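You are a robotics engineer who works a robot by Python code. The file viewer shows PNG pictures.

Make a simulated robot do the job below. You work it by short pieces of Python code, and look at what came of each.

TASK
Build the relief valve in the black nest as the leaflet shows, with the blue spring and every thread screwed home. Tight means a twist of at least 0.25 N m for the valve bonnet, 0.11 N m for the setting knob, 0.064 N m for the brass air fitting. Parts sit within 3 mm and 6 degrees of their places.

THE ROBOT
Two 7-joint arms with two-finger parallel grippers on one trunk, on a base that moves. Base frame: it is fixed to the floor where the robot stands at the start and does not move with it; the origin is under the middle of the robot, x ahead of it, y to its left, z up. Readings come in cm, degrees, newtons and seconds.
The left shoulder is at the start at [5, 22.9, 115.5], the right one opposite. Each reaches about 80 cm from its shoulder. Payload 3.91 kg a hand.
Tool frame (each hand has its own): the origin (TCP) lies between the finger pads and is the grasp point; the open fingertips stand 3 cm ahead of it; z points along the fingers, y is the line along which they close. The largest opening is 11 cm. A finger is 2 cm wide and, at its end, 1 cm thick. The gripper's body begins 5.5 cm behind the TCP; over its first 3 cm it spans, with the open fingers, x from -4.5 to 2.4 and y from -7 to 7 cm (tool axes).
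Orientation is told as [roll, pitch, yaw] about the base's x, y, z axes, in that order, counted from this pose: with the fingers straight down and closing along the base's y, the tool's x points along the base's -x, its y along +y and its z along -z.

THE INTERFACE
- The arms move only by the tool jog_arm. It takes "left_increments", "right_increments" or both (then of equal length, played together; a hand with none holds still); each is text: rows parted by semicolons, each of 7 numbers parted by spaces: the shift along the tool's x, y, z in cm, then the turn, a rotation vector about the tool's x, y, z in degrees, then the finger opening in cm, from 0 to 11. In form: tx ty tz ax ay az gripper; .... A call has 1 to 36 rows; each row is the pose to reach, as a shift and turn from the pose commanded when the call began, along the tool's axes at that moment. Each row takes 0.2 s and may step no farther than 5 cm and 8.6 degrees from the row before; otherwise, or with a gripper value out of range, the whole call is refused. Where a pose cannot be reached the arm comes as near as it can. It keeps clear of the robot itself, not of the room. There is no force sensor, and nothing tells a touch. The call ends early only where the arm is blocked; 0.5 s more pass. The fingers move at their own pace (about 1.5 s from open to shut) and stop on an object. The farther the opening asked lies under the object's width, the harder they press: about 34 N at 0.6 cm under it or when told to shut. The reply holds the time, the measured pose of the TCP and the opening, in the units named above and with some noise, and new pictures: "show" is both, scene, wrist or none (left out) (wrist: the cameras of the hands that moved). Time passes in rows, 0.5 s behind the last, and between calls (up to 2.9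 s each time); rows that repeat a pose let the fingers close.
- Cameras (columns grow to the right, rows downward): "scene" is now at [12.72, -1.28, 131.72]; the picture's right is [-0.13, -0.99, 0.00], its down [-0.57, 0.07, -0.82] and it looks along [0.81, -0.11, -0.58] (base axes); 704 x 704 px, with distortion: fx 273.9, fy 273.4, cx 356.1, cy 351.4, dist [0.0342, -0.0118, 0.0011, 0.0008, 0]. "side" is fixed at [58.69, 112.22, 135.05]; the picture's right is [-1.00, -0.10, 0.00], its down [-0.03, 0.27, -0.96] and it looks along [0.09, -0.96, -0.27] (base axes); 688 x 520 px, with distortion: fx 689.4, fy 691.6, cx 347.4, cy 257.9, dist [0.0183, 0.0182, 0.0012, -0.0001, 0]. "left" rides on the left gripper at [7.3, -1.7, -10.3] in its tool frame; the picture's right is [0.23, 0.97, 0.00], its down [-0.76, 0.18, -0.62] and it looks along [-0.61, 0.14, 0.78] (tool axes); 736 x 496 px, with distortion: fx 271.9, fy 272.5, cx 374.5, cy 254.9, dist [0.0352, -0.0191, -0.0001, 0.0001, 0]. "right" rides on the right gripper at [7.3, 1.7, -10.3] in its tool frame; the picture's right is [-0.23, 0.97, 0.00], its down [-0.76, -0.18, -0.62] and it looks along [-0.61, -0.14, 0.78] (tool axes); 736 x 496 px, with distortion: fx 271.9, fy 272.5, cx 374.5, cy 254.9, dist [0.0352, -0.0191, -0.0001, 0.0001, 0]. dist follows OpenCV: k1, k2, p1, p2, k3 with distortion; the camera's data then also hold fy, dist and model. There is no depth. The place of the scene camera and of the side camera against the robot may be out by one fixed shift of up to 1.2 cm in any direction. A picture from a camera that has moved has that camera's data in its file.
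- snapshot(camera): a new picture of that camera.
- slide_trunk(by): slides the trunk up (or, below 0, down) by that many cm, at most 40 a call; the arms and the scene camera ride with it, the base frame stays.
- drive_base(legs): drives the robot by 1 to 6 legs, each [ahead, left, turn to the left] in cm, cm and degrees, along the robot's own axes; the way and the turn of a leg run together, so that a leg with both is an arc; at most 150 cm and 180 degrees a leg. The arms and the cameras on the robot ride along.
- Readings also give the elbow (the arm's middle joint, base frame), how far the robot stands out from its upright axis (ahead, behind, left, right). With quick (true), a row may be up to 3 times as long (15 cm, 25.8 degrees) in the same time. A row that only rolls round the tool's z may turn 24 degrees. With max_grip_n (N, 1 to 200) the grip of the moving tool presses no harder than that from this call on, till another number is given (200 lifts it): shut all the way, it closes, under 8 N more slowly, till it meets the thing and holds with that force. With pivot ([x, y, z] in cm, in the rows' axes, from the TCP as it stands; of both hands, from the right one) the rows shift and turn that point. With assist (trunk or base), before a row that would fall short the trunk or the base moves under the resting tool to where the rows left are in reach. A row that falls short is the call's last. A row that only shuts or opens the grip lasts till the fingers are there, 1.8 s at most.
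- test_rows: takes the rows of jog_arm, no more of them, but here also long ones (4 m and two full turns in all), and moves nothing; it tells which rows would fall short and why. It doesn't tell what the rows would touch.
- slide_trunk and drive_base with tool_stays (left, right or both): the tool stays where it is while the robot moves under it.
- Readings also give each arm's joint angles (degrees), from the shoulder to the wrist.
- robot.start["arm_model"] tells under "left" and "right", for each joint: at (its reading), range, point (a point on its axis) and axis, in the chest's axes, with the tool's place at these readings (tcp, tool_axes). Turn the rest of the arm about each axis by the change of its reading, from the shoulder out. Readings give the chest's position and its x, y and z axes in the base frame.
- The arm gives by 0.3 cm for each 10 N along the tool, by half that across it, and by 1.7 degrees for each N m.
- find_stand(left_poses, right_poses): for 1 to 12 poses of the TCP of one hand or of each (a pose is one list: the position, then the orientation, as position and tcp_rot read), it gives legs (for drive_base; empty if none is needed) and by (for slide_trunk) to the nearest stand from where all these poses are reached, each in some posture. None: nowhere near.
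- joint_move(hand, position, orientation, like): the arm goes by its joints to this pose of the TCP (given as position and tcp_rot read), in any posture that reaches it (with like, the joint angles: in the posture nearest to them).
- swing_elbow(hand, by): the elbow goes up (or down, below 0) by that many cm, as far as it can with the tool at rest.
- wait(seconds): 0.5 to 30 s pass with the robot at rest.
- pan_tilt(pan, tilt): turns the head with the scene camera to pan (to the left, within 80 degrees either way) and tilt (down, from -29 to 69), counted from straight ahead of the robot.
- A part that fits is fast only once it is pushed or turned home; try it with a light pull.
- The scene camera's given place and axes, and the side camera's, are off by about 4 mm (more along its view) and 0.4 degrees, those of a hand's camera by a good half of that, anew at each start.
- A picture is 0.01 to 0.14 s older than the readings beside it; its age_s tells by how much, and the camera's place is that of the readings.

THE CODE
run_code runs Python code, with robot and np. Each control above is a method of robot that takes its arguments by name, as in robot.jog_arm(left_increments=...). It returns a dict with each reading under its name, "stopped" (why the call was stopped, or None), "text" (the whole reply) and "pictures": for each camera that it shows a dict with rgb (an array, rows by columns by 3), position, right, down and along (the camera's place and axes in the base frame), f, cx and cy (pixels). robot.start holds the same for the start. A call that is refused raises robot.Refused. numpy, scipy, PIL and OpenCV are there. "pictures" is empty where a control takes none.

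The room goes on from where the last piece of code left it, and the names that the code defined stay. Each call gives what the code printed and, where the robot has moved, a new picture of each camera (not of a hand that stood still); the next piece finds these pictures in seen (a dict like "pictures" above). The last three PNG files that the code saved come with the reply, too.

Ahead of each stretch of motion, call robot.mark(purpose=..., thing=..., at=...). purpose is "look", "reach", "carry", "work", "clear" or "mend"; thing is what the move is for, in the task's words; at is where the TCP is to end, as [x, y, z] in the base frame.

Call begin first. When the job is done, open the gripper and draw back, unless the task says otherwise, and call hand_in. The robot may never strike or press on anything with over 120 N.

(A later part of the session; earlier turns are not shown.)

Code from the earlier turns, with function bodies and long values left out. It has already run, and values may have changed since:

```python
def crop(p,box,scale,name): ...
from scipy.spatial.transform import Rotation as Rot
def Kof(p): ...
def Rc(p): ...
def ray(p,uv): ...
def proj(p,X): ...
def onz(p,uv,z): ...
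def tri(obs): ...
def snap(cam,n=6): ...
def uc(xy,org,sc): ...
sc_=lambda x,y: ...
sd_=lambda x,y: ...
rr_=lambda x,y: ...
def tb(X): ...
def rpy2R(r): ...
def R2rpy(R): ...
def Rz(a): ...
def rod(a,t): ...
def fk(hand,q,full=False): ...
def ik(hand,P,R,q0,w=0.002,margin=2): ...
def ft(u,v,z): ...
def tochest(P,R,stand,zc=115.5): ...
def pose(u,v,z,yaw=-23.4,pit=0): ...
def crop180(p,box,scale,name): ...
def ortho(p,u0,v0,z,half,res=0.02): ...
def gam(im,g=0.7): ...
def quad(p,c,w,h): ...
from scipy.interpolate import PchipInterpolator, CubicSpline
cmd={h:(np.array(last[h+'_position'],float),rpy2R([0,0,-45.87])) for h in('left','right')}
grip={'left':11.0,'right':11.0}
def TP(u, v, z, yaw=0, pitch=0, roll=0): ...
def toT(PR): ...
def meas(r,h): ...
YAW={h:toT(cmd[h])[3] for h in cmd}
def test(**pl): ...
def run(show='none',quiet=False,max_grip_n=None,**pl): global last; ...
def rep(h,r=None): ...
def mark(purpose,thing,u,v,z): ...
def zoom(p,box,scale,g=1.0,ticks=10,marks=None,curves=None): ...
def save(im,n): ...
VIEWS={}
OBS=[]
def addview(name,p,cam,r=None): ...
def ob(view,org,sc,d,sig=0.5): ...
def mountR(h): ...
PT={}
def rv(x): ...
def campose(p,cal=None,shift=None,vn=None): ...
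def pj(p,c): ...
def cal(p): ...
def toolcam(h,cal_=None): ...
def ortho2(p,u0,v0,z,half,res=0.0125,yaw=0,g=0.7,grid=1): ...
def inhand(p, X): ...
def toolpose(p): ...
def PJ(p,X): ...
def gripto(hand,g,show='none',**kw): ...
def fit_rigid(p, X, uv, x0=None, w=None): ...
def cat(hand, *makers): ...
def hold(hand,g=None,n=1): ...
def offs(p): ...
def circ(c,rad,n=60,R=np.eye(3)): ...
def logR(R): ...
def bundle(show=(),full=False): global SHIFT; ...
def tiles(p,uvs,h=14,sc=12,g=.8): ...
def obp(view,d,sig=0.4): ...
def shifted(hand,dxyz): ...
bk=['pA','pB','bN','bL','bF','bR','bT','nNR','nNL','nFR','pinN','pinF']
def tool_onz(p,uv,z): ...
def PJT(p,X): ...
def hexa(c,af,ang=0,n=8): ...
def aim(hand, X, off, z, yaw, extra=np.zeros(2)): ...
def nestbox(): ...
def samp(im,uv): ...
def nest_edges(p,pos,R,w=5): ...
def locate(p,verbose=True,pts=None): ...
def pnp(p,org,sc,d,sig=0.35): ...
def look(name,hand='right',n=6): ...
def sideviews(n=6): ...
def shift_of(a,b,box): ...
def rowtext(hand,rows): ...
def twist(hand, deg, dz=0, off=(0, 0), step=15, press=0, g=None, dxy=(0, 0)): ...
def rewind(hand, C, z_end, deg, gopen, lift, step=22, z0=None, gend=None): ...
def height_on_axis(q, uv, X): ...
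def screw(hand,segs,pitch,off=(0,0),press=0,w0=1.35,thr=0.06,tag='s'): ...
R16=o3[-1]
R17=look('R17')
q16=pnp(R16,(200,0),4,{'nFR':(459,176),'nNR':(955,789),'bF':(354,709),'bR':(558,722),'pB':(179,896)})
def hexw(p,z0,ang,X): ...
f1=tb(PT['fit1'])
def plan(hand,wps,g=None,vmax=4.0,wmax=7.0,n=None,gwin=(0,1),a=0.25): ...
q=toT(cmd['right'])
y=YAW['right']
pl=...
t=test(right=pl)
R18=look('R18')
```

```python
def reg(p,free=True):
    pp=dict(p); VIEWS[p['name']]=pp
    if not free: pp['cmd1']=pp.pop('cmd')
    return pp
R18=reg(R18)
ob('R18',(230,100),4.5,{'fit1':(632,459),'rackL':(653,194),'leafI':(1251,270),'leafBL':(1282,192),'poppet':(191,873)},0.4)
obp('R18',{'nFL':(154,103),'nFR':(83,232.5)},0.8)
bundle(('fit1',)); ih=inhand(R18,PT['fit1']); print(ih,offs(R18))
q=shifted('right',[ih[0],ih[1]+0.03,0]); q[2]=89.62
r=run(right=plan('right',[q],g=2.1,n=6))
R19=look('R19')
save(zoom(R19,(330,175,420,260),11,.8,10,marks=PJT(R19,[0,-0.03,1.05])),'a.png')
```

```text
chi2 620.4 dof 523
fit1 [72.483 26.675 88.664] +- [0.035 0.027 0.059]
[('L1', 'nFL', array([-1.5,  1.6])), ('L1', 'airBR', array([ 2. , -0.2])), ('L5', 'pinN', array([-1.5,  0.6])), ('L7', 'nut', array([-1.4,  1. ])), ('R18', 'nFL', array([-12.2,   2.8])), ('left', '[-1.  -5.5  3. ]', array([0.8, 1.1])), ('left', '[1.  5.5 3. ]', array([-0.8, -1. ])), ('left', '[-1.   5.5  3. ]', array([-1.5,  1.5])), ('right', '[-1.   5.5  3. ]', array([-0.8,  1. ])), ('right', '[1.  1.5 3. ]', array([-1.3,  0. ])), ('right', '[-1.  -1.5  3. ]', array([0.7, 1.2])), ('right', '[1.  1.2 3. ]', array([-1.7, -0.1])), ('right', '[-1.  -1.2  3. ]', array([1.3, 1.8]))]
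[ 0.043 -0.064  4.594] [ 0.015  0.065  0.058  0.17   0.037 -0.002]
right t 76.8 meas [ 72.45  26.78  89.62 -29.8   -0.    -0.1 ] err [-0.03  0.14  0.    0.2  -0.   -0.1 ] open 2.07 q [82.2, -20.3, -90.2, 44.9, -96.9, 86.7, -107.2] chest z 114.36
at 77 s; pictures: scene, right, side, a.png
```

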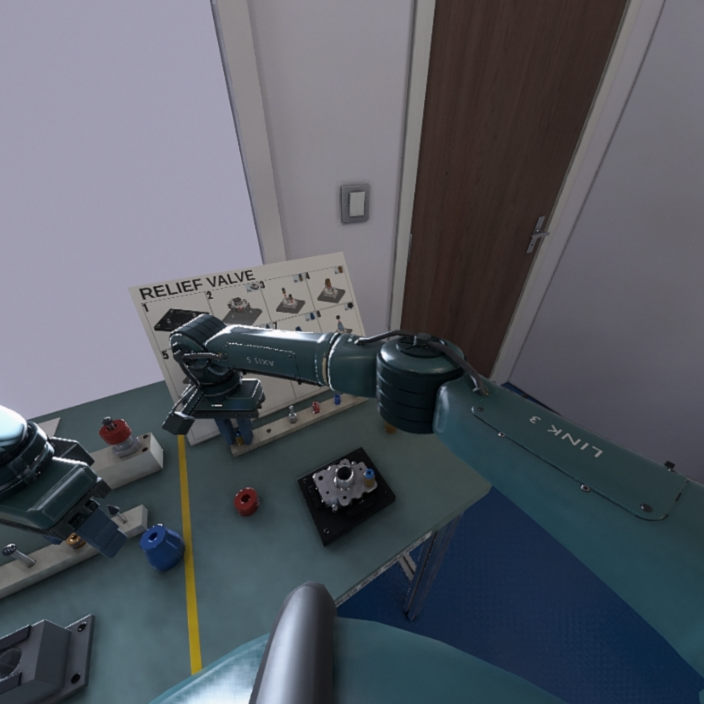

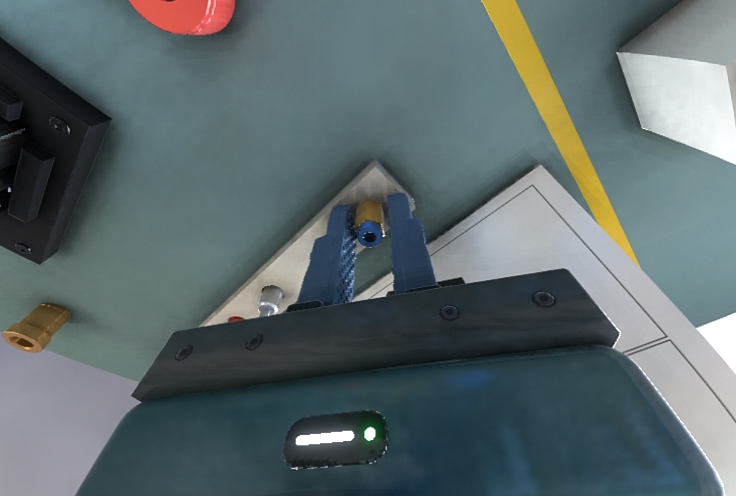

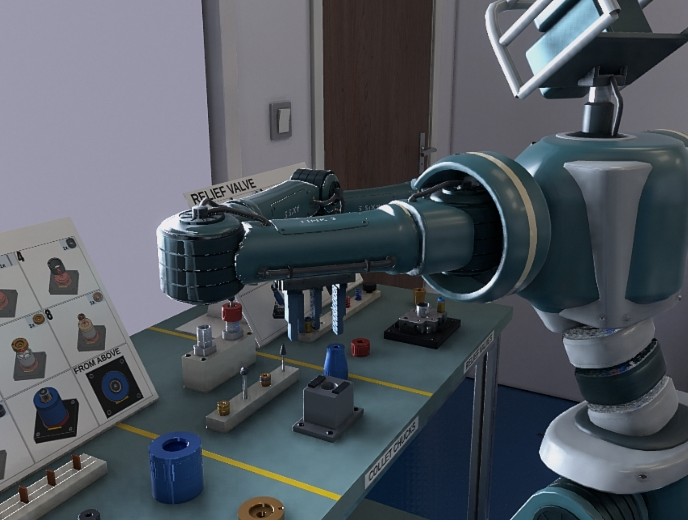

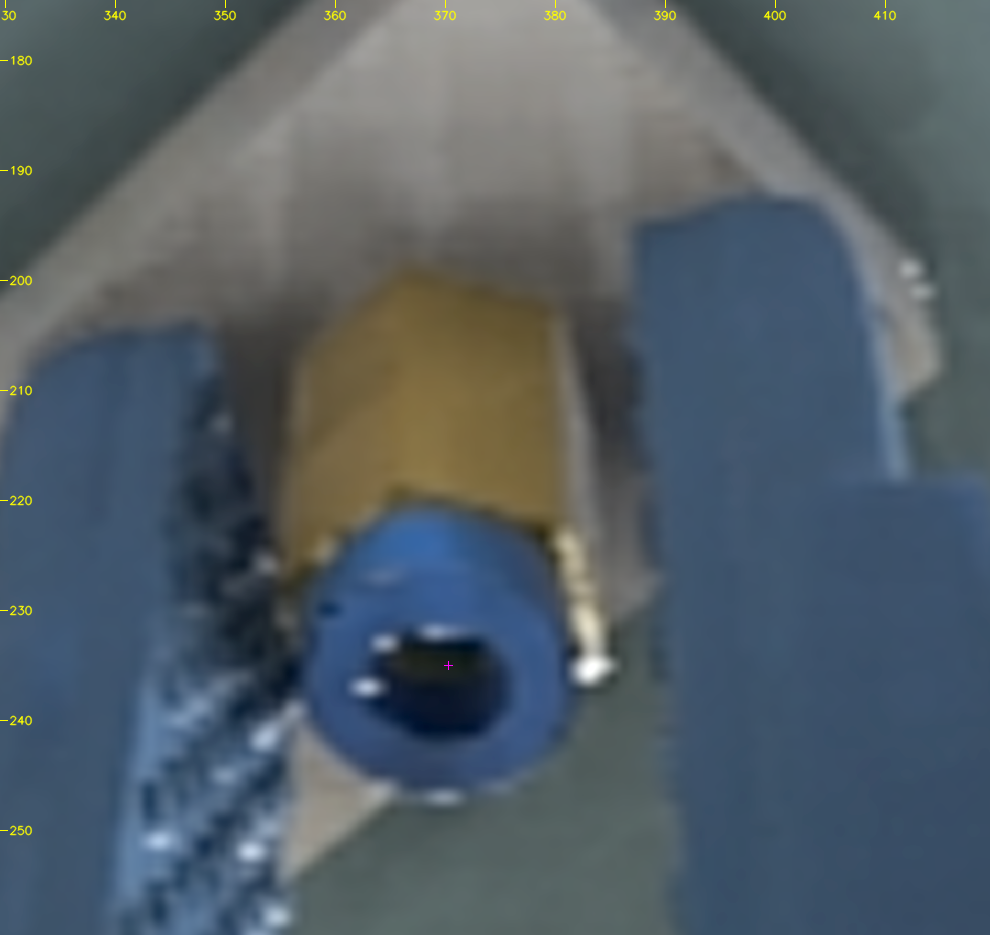

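```python
OBS[:]=[o for o in OBS if not(o[0]=='R18' and o[1] in('nFL','nFR'))]
R19=reg(R19); obp('R19',{'fit1':(369.6,236.7)},0.35); obp('R19',{'leafI':(533,185.5)},0.8)
bundle(('fit1','pB')); ih=inhand(R19,PT['fit1']); print(ih)
q=shifted('right',[ih[0],ih[1]+0.03,0])
pl=cat('right',lambda:dict(rows=[(*TP(*q),1.8)],yaw=q[3]),lambda:hold('right',0.0))
r=run(right=pl,max_grip_n=14); R20=look('R20')
assert 1.2<r['right_opening']<1.45
pB=tb(PT['pB']); tg=(pB[0]-0.0,pB[1]+0.06,92.8,50)
pl=cat('right',lambda:plan('right',[(q[0],q[1],91.8,q[3]),(70.5,25.4,95,-20),(60,18.8,96,36),(pB[0]+.1,pB[1]+.1,94,49),tg],vmax=3.0,wmax=7.5,a=0.2),lambda:hold('right'))
t=test(right=pl); assert 'every row' in t['text']
mark('carry','brass air fitting',pB[0],pB[1],92.1)
r=run(right=pl)
R21=look('R21'); L15,D10=sideviews()
save(zoom(R21,(200,0,530,300),4.2,.7,20,marks=PJ(R21,[PT[k] for k in bk+['nFL']])),'a.png')
save(np.hstack([zoom(L15,(60,235,130,315),10,.7,10),zoom(D10,(375,270,445,350),10,.6,10)]),'b.png')
save(np.hstack([zoom(p,(345,185,395,255),12,.8,10,marks=PJT(R19,[0,-0.03,1.0])) for p in (R20,R21)]),'c.png')
```

```text
chi2 370.9 dof 535
fit1 [72.507 26.682 88.633] +- [0.03  0.026 0.055]
pB [57.34  17.185 88.286] +- [0.025 0.025 0.052]
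[('S1', 'nNL', array([-0.3, -1.3])), ('L1', 'nFL', array([-2.1,  1.5])), ('L1', 'airBR', array([ 2. , -0.2])), ('L5', 'pinN', array([-1.6,  0.5])), ('L7', 'nut', array([-1.2,  0.9])), ('left', '[ 1.  -5.5  3. ]', array([ 1.1, -0.9])), ('left', '[-1.  -5.5  3. ]', array([1.1, 1. ])), ('left', '[1.  5.5 3. ]', array([-0.6, -1.1])), ('left', '[-1.   5.5  3. ]', array([-1.3,  1.4])), ('right', '[1.  1.5 3. ]', array([-1.3,  0. ])), ('right', '[-1.  -1.5  3. ]', array([0.7, 1.2])), ('right', '[1.  1.2 3. ]', array([-1.7, -0.1])), ('right', '[-1.  -1.2  3. ]', array([1.2, 1.9]))]
[-0.038 -0.073  0.971]
right t 78.2 meas [ 72.66  26.61  89.57 -29.8    0.     0.  ] err [ 0.16  0.04 -0.05  0.2   0.    0.  ] open 1.34 q [82.3, -20.1, -90.2, 45.3, -96.9, 86.6, -107.1] chest z 114.36
every row is in reach
right t 81.4 meas [57.39 17.23 92.64 49.9  -0.1   0.2 ] err [ 0.05 -0.02 -0.16 -0.1  -0.1   0.2 ] open 1.34 q [84.9, 14.1, -89.9, 105.2, -94.9, 90.1, -161.3] chest z 114.36
at 81 s; pictures: scene, right, side, a.png, b.png, c.png
```

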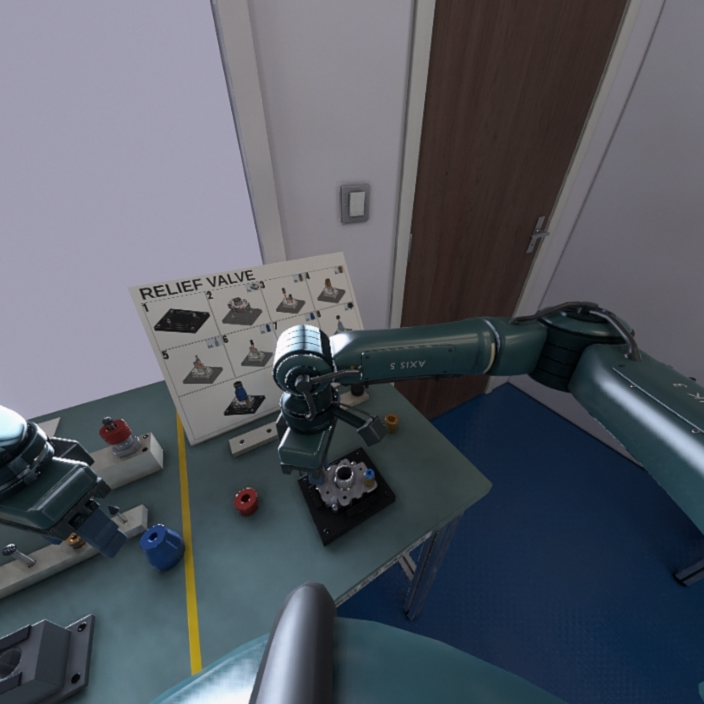

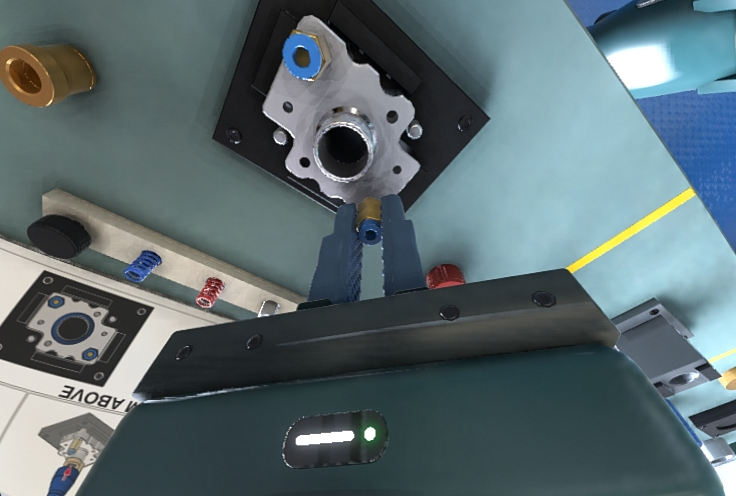

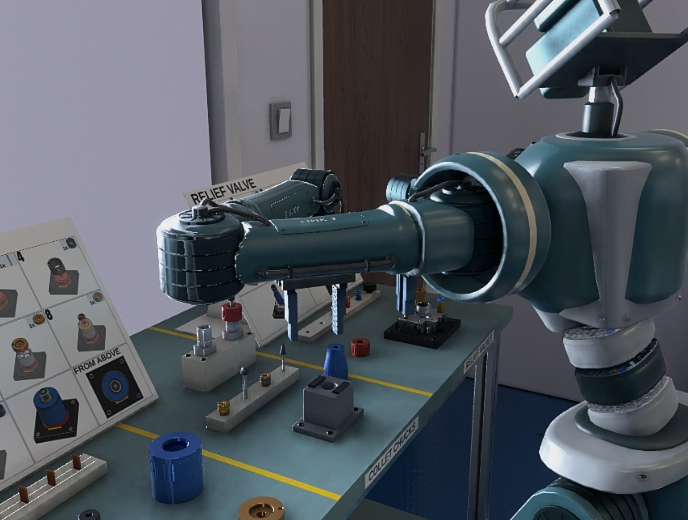

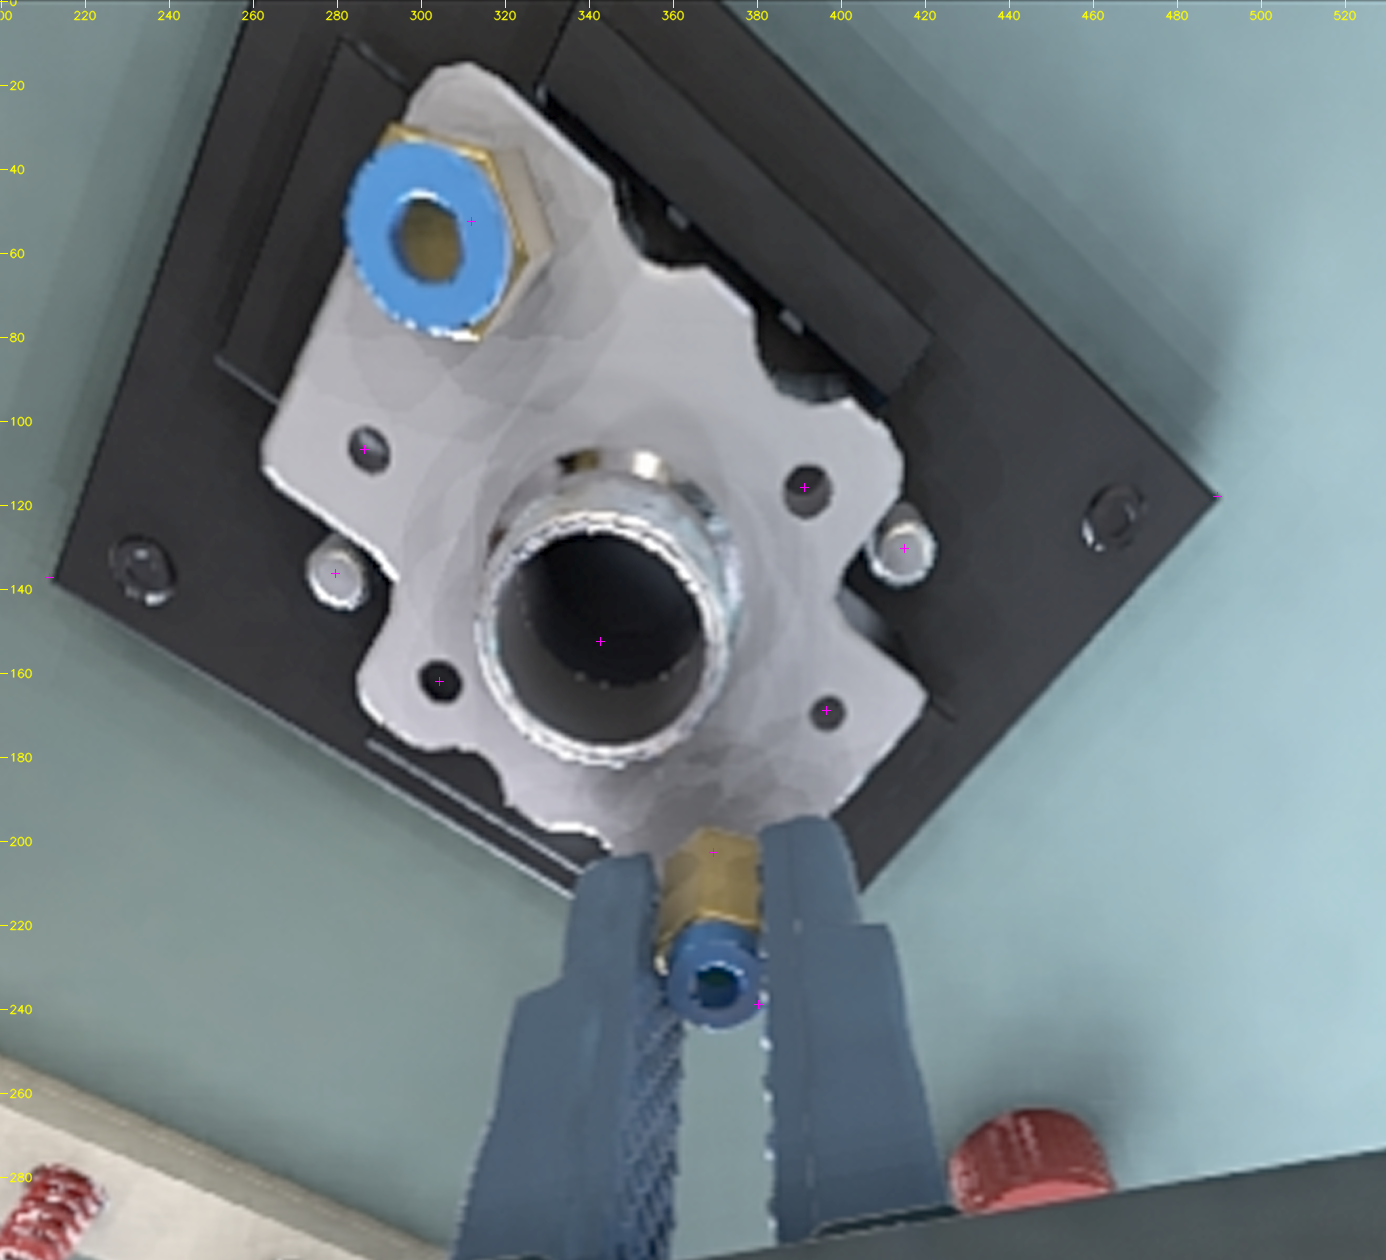

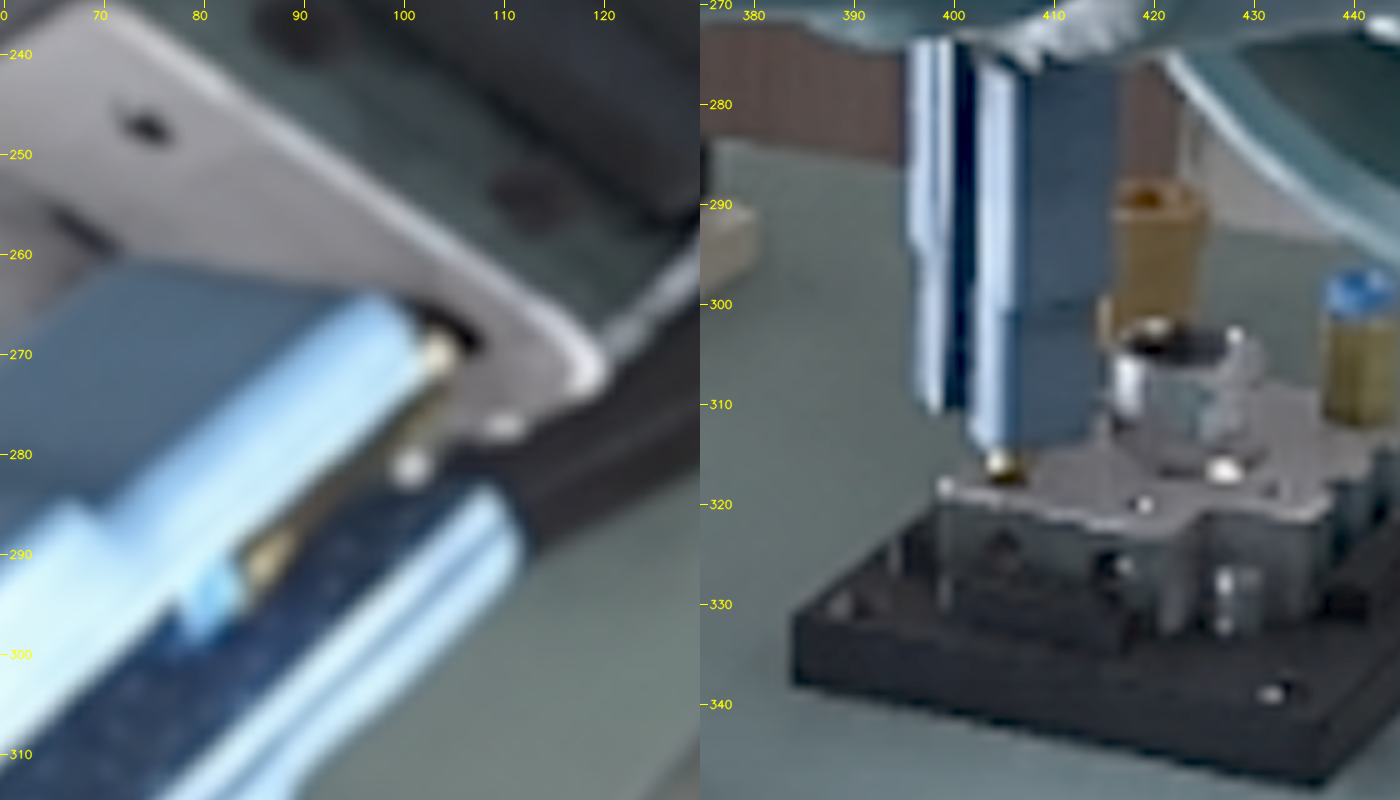

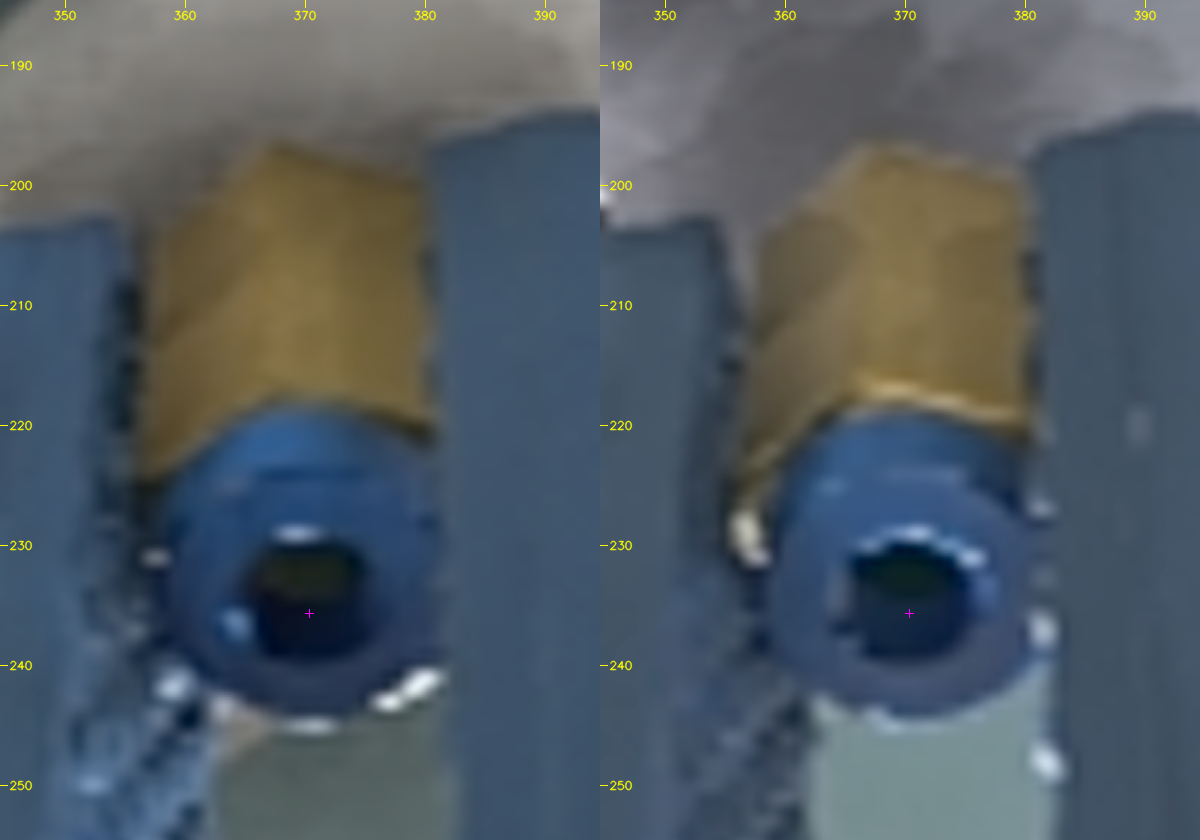

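```python
d21={'bR':(368,450),'bN':(808,491),'bF':(440,681),'bL':(828,713),'bT':(600,640)}
q21=pnp(R21,(200,0),4.2,d21); ip=inhand(q21,PT['pB']); print(ip)
q21n=pnp(R21,(200,0),4.2,{'nNL':(1220,498),'nFR':(51,580),'pinN':(902,553),'pinF':(336,578)}); print(inhand(q21n,PT['pB']))
d=ip[:2]-np.array([0.105,-0.01]); print(d)
assert np.linalg.norm(d)<0.3
q=shifted('right',[d[0],d[1],0.05]); q2=q.copy(); q2[2]=toT(cmd['right'])[2]-(ip[2]-3.83)-0.05
print(q2)
r=run(right=plan('right',[q,q2],n=5))
R22=look('R22'); L16,D11=sideviews()
save(zoom(R22,(200,0,530,300),4.2,.7,20,marks=PJ(R22,[PT[k] for k in bk+['nFL']])),'a.png')
save(np.hstack([zoom(L16,(60,235,130,315),10,.7,10),zoom(D11,(375,270,445,350),10,.6,10)]),'b.png')
for nm,bx in[('nest corner',(50,160,90,200)),('body',(24,226,52,246))]: print(nm,shift_of(L15,L16,bx))
```

```text
pnp res [-0.3  0.1 -0.5 -0.6  0.2  0.2  0.  -0.4  0.5  0.6] tool [57.29  17.253 92.748 49.961 -0.082  0.151] vs cmd [-0.049  0.008 -0.052 -0.039 -0.082  0.151]
[ 0.027 -0.093  4.461]
pnp res [-0.4  0.3 -0.2  0.2  0.8 -0.3  0.1 -0.3] tool [57.268 17.24  92.721 49.894 -0.095  0.149] vs cmd [-0.072 -0.006 -0.079 -0.106 -0.095  0.149]
[ 0.003 -0.101  4.434]
[-0.078 -0.083]
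[57.453 17.251 92.119 50.     0.     0.   ]
right t 82.6 meas [57.49 17.22 92.24 49.9  -0.1   0.1 ] err [ 0.04 -0.03  0.12 -0.1  -0.1   0.1 ] open 1.34 q [84.5, 13.9, -90.4, 104.7, -95.5, 89.7, -161.5] chest z 114.37
nest corner [0.338 0.177 0.999]
body [0.72  0.276 0.994]
at 83 s; pictures: scene, right, side, a.png, b.png
```

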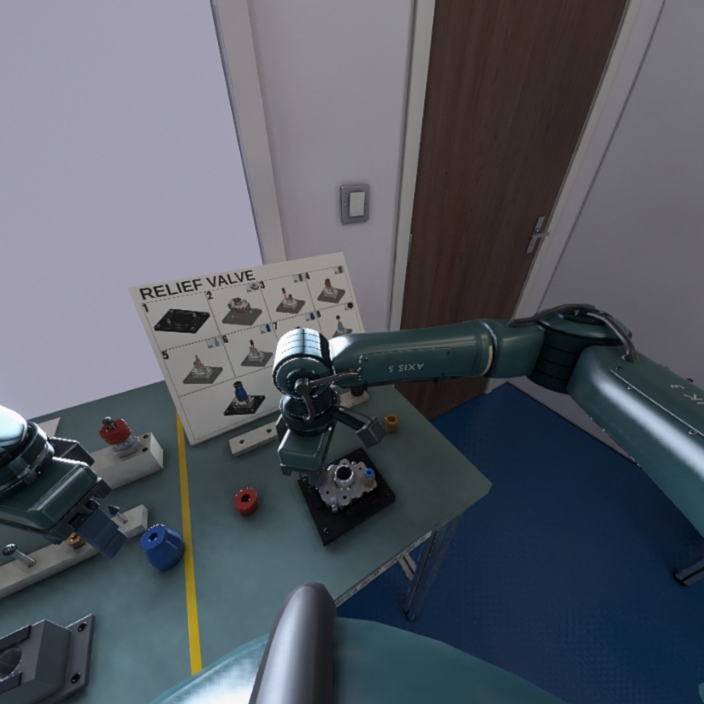

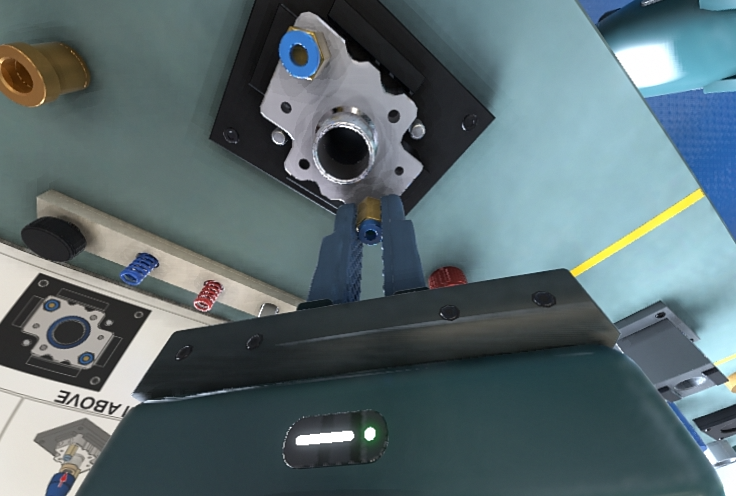

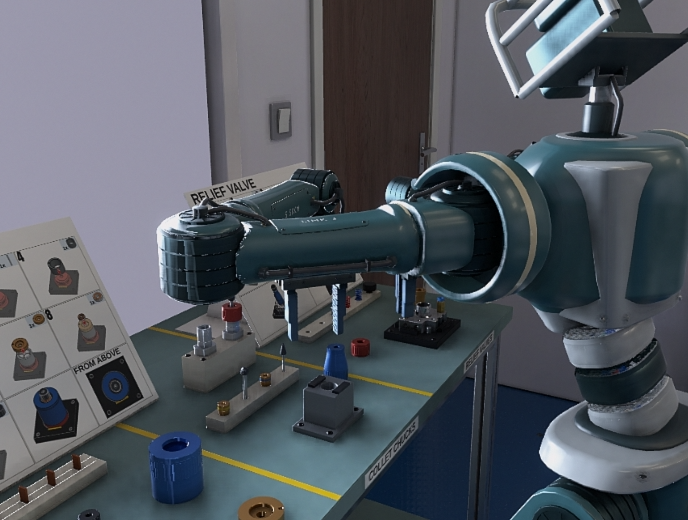

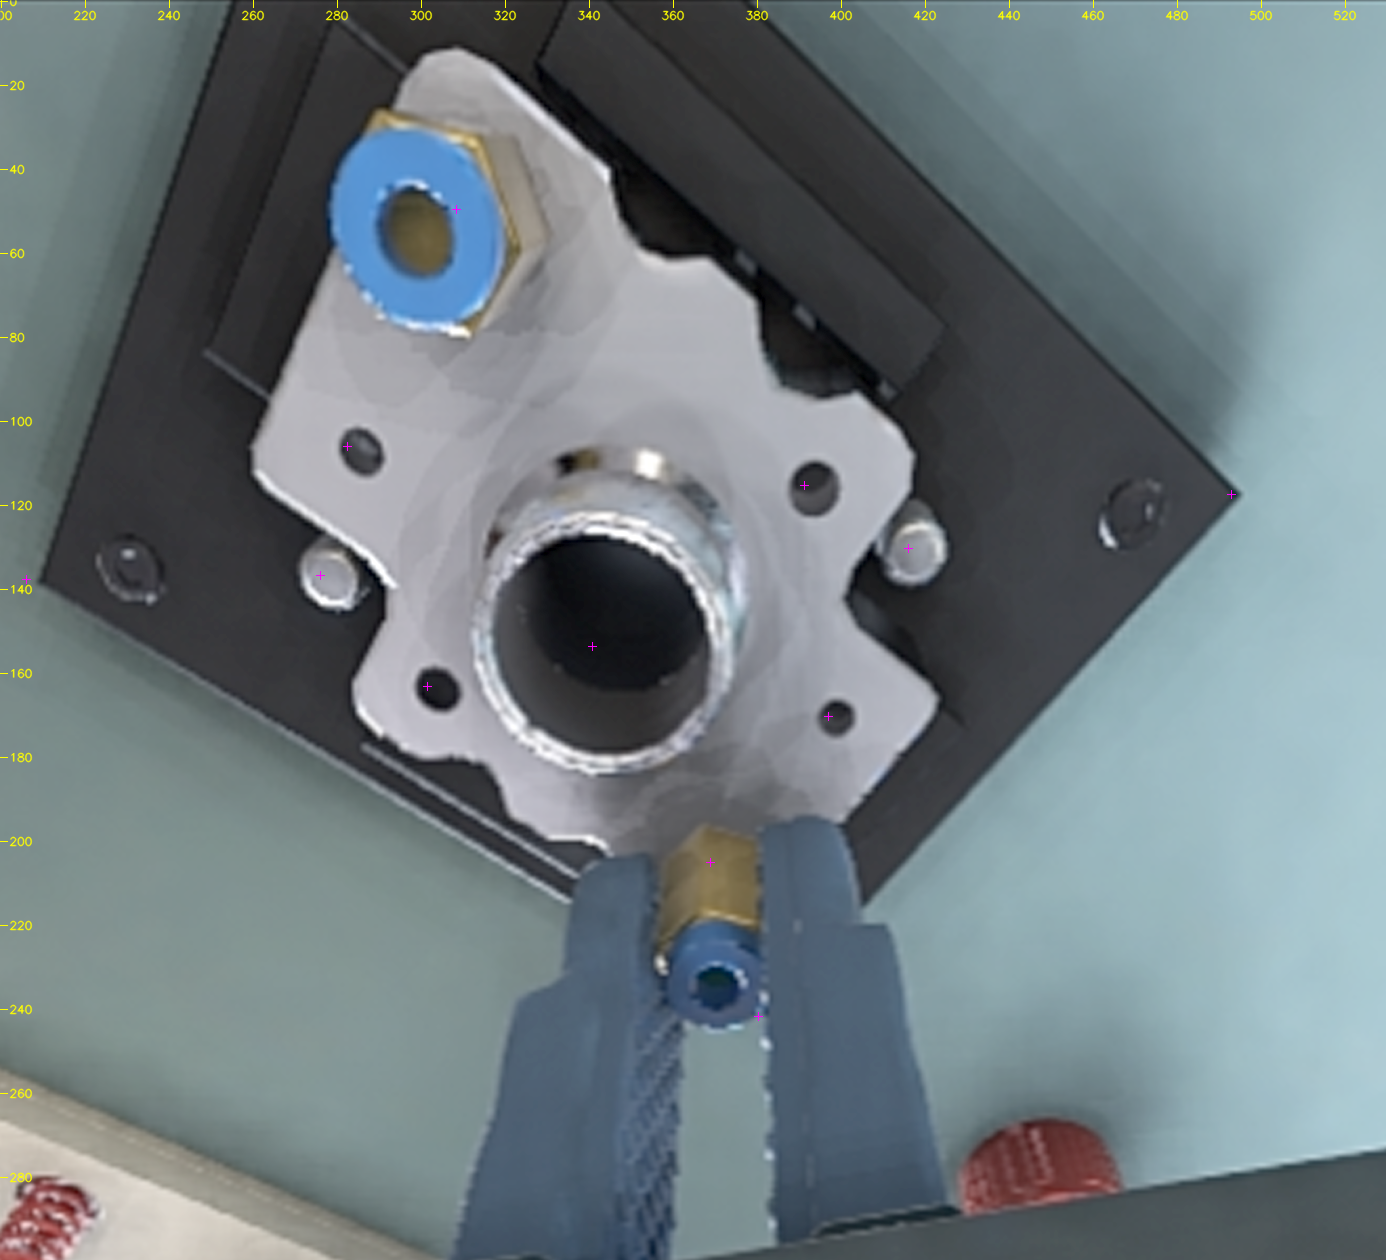

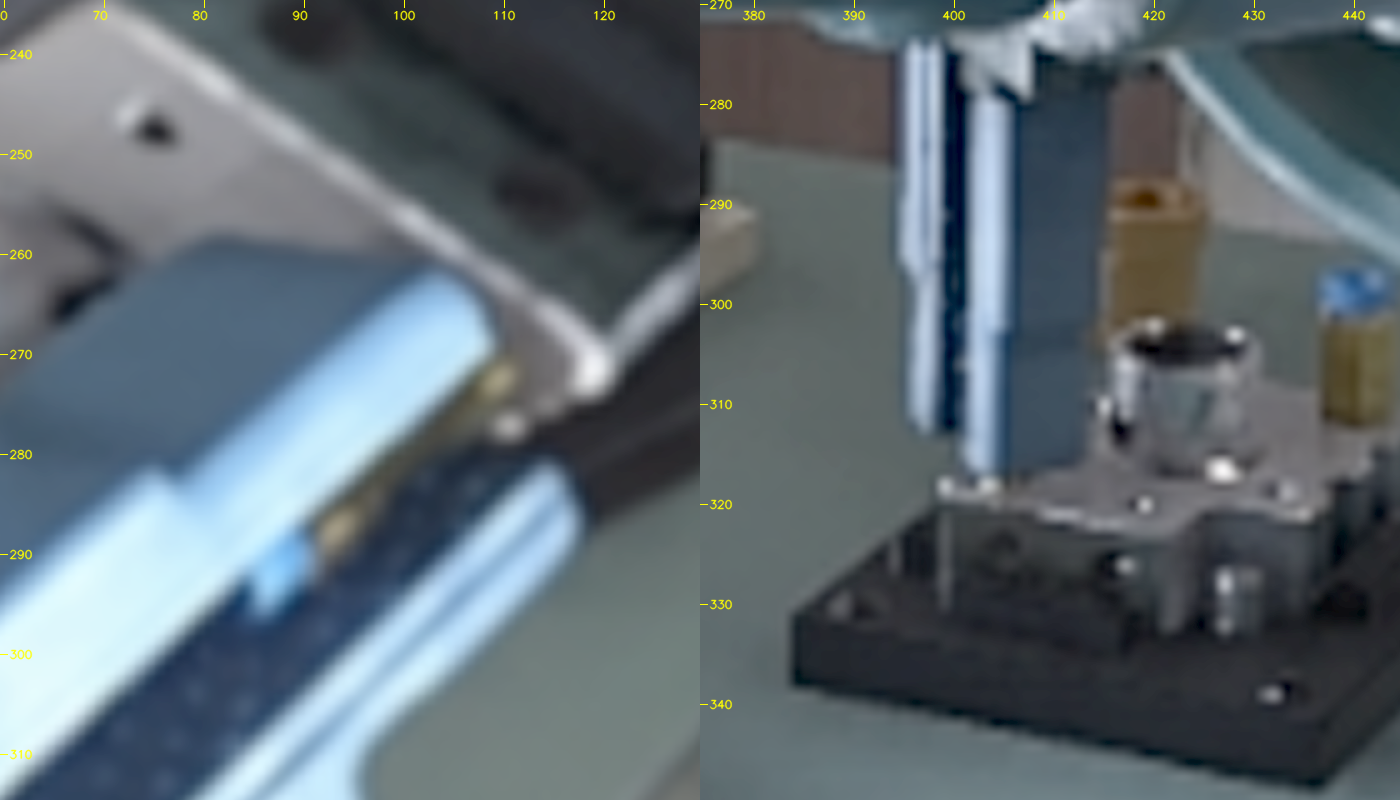

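```python
d22={'bR':(361,451),'bN':(814,488),'bF':(438,689),'bL':(837,717),'bT':(601,645)}
q22=pnp(R22,(200,0),4.2,d22); ip=inhand(q22,PT['pB']); print(ip)
q22n=pnp(R22,(200,0),4.2,{'nNL':(1242,494),'nFR':(38,583),'pinN':(913,552),'pinF':(329,579)}); print(inhand(q22n,PT['pB']))
```

```text
pnp res [-0.2 -0.3 -0.1  0.  -0.  -0.3 -0.2  0.1  0.6  0.8] tool [57.409 17.26  92.278 49.837 -0.074  0.061] vs cmd [-0.044  0.009  0.159 -0.163 -0.074  0.061]
[0.108 0.001 3.992]
pnp res [-0.5  0.6 -0.4 -0.   0.9 -0.1  0.2 -0.2] tool [57.413 17.26  92.22  49.767 -0.083  0.045] vs cmd [-0.04   0.009  0.101 -0.233 -0.083  0.045]
[0.111 0.005 3.934]
at 83 s; pictures: none, as the robot has not moved
```

```python
P,R=cmd['right']; CB=tb(P+R@np.array([0.105,0,0]))[:2]; print(CB)
mark('work','brass air fitting',CB[0],CB[1],91.9)
oa,sl=screw('right',[326],0.1,off=(0.105,0),press=0.04)
assert not sl
pl=cat('right',lambda:rewind('right',CB,92.1,300,2.3,1.4,z0=92.12,step=20,gend=2.0),lambda:hold('right',0.0))
r=run(right=pl); Rg=look('Rg')
save(np.hstack([zoom(p,(345,185,395,255),12,.8,10,marks=PJT(R19,[0,-0.03,1.0])) for p in oa+[Rg]]),'c.png')
save(zoom(oa[0],(200,0,530,300),4.2,.7,20,marks=PJ(oa[0],[PT[k] for k in bk+['nFL']])),'a.png')
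```

```text
[57.386 17.171]
right t 86.6 meas [57.27 17.41 92.09 84.2  -0.1  -0.2 ] err [-0.13  0.13  0.1   0.2  -0.1  -0.2 ] open 1.34 q [72.6, 12.8, -78.2, 105.0, -104.7, 101.5, 162.4] chest z 114.3
right t 92.2 meas [57.37 17.31 92.17 23.9  -0.2   0.2 ] err [-0.02  0.13  0.07 -0.1  -0.2   0.2 ] open 1.34 q [84.3, 14.3, -90.1, 105.1, -95.8, 89.8, -135.6] chest z 114.3
at 92 s; pictures: scene, right, side, c.png, a.png
```

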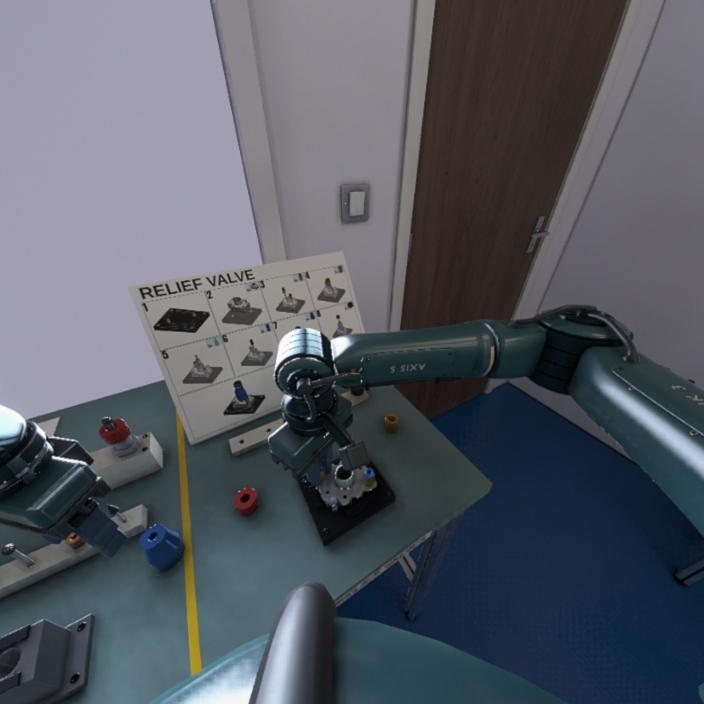

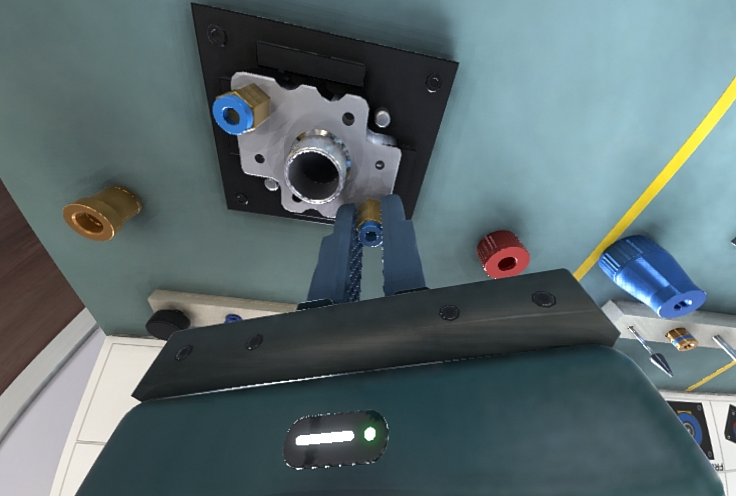

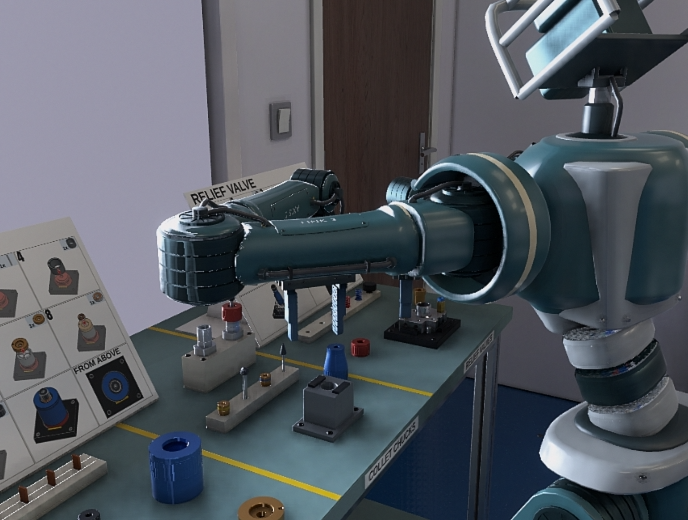

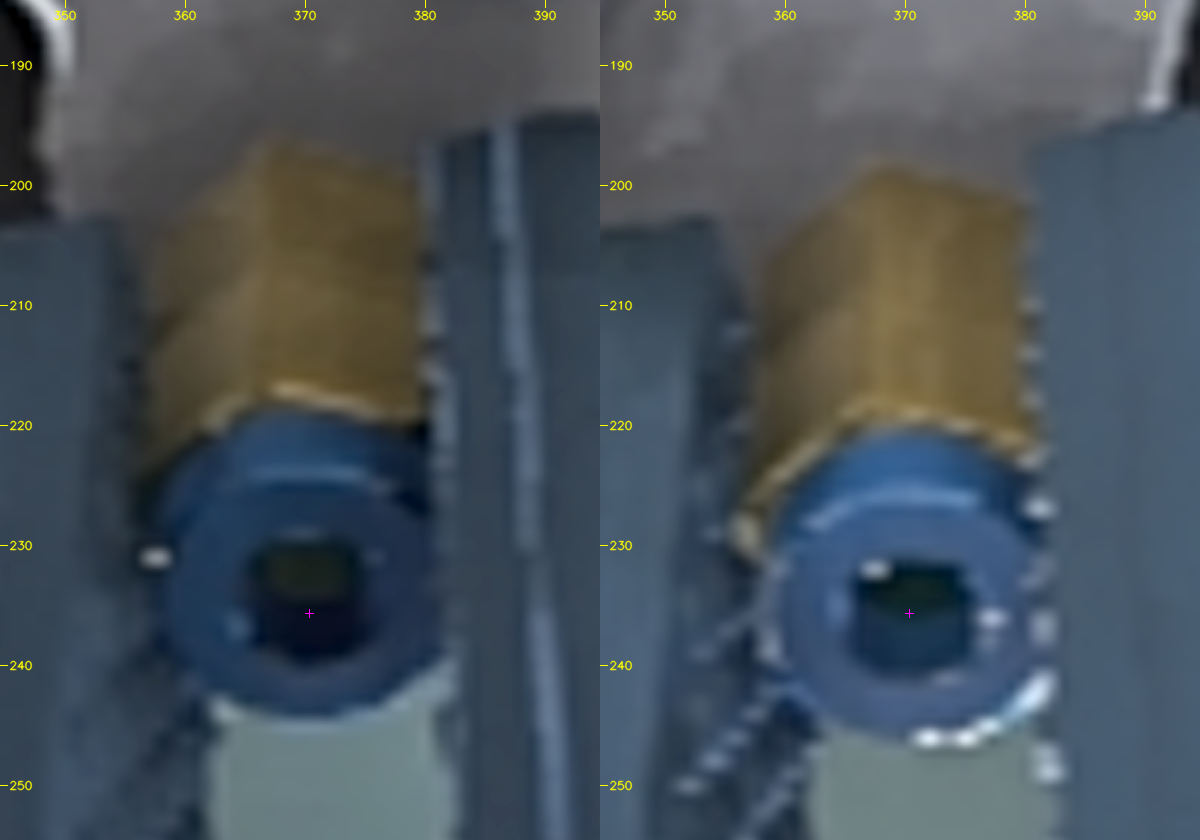

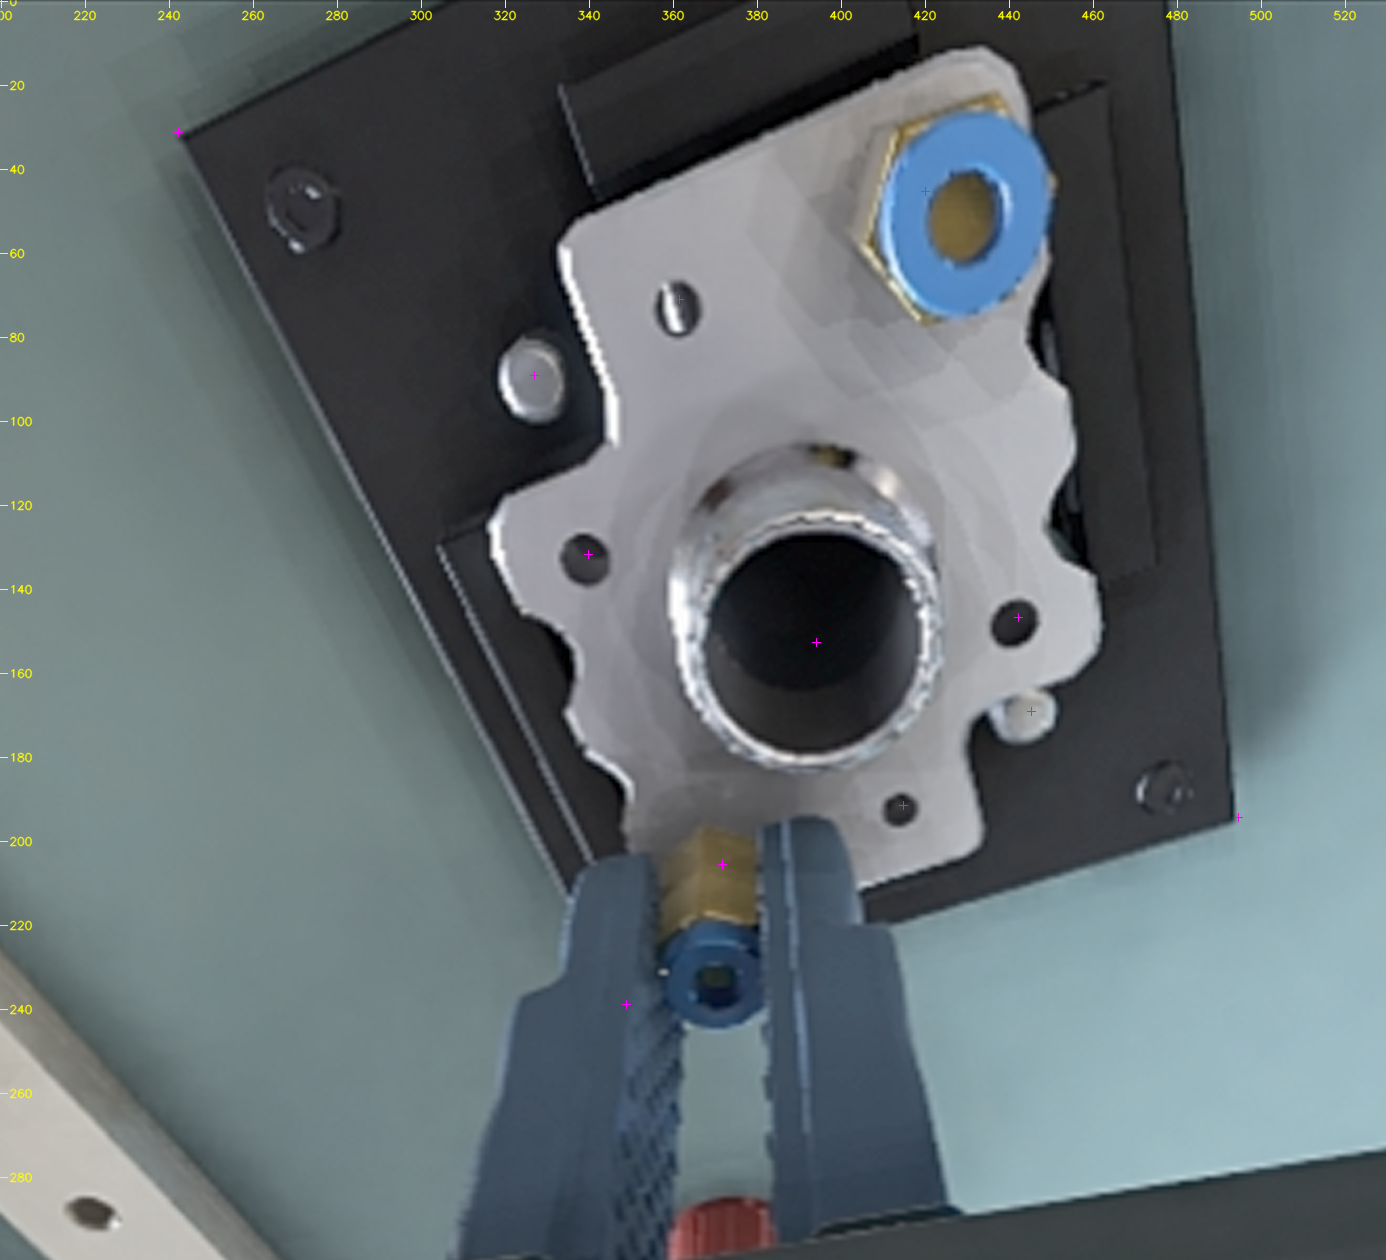

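```python
qa=pnp(oa[0],(200,0),4.2,{'bR':(678,308),'bN':(1014,623),'bF':(585,559),'bL':(900,809),'nFR':(179,137),'nNL':(1236,821)}); print(inhand(qa,PT['pB']))
ob_,sl=screw('right',[300],0.1,press=0.08)
assert not sl
pl=cat('right',lambda:rewind('right',CB,92.0,300,2.3,1.5,z0=92.02,step=20,gend=2.0),lambda:hold('right',0.0))
r=run(right=pl); Rg=look('Rg')
oc,sl=screw('right',[300],0.1,press=0.08)
save(np.hstack([zoom(p,(345,185,395,255),9,.8,10,marks=PJT(R19,[0,-0.03,1.0])) for p in ob_+[Rg]+oc]),'c.png')
save(zoom(oc[0],(200,0,530,300),4.2,.7,20,marks=PJ(oc[0],[PT[k] for k in bk+['nFL']])),'a.png')
```

```text
pnp res [-0.1 -0.3  0.1 -0.   0.2 -0.   0.   0.1 -0.   0.1 -0.3  0.1] tool [57.357 17.281 92.159 84.062 -0.087 -0.115] vs cmd [-0.04   0.006  0.17   0.062 -0.087 -0.115]
[0.104 0.016 3.872]
right t 95.8 meas [57.38 17.12 91.98 84.   -0.1   0.  ] err [-0.   -0.05  0.04  0.   -0.1   0.  ] open 1.34 q [71.7, 12.9, -77.9, 104.9, -105.5, 101.8, 162.1] chest z 114.66
right t 101.3 meas [57.45 17.22 91.99 24.1   0.    0.  ] err [ 0.06  0.05 -0.01  0.1   0.    0.  ] open 1.34 q [84.8, 14.1, -91.7, 104.9, -95.7, 88.4, -135.6] chest z 114.71
right t 104.9 meas [57.39 17.18 91.82 84.   -0.2   0.1 ] err [-0.    0.01 -0.02  0.   -0.2   0.1 ] open 1.34 q [70.7, 12.9, -77.3, 104.8, -106.3, 102.2, 161.6] chest z 114.71
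at 105 s; pictures: scene, right, side, c.png, a.png
```

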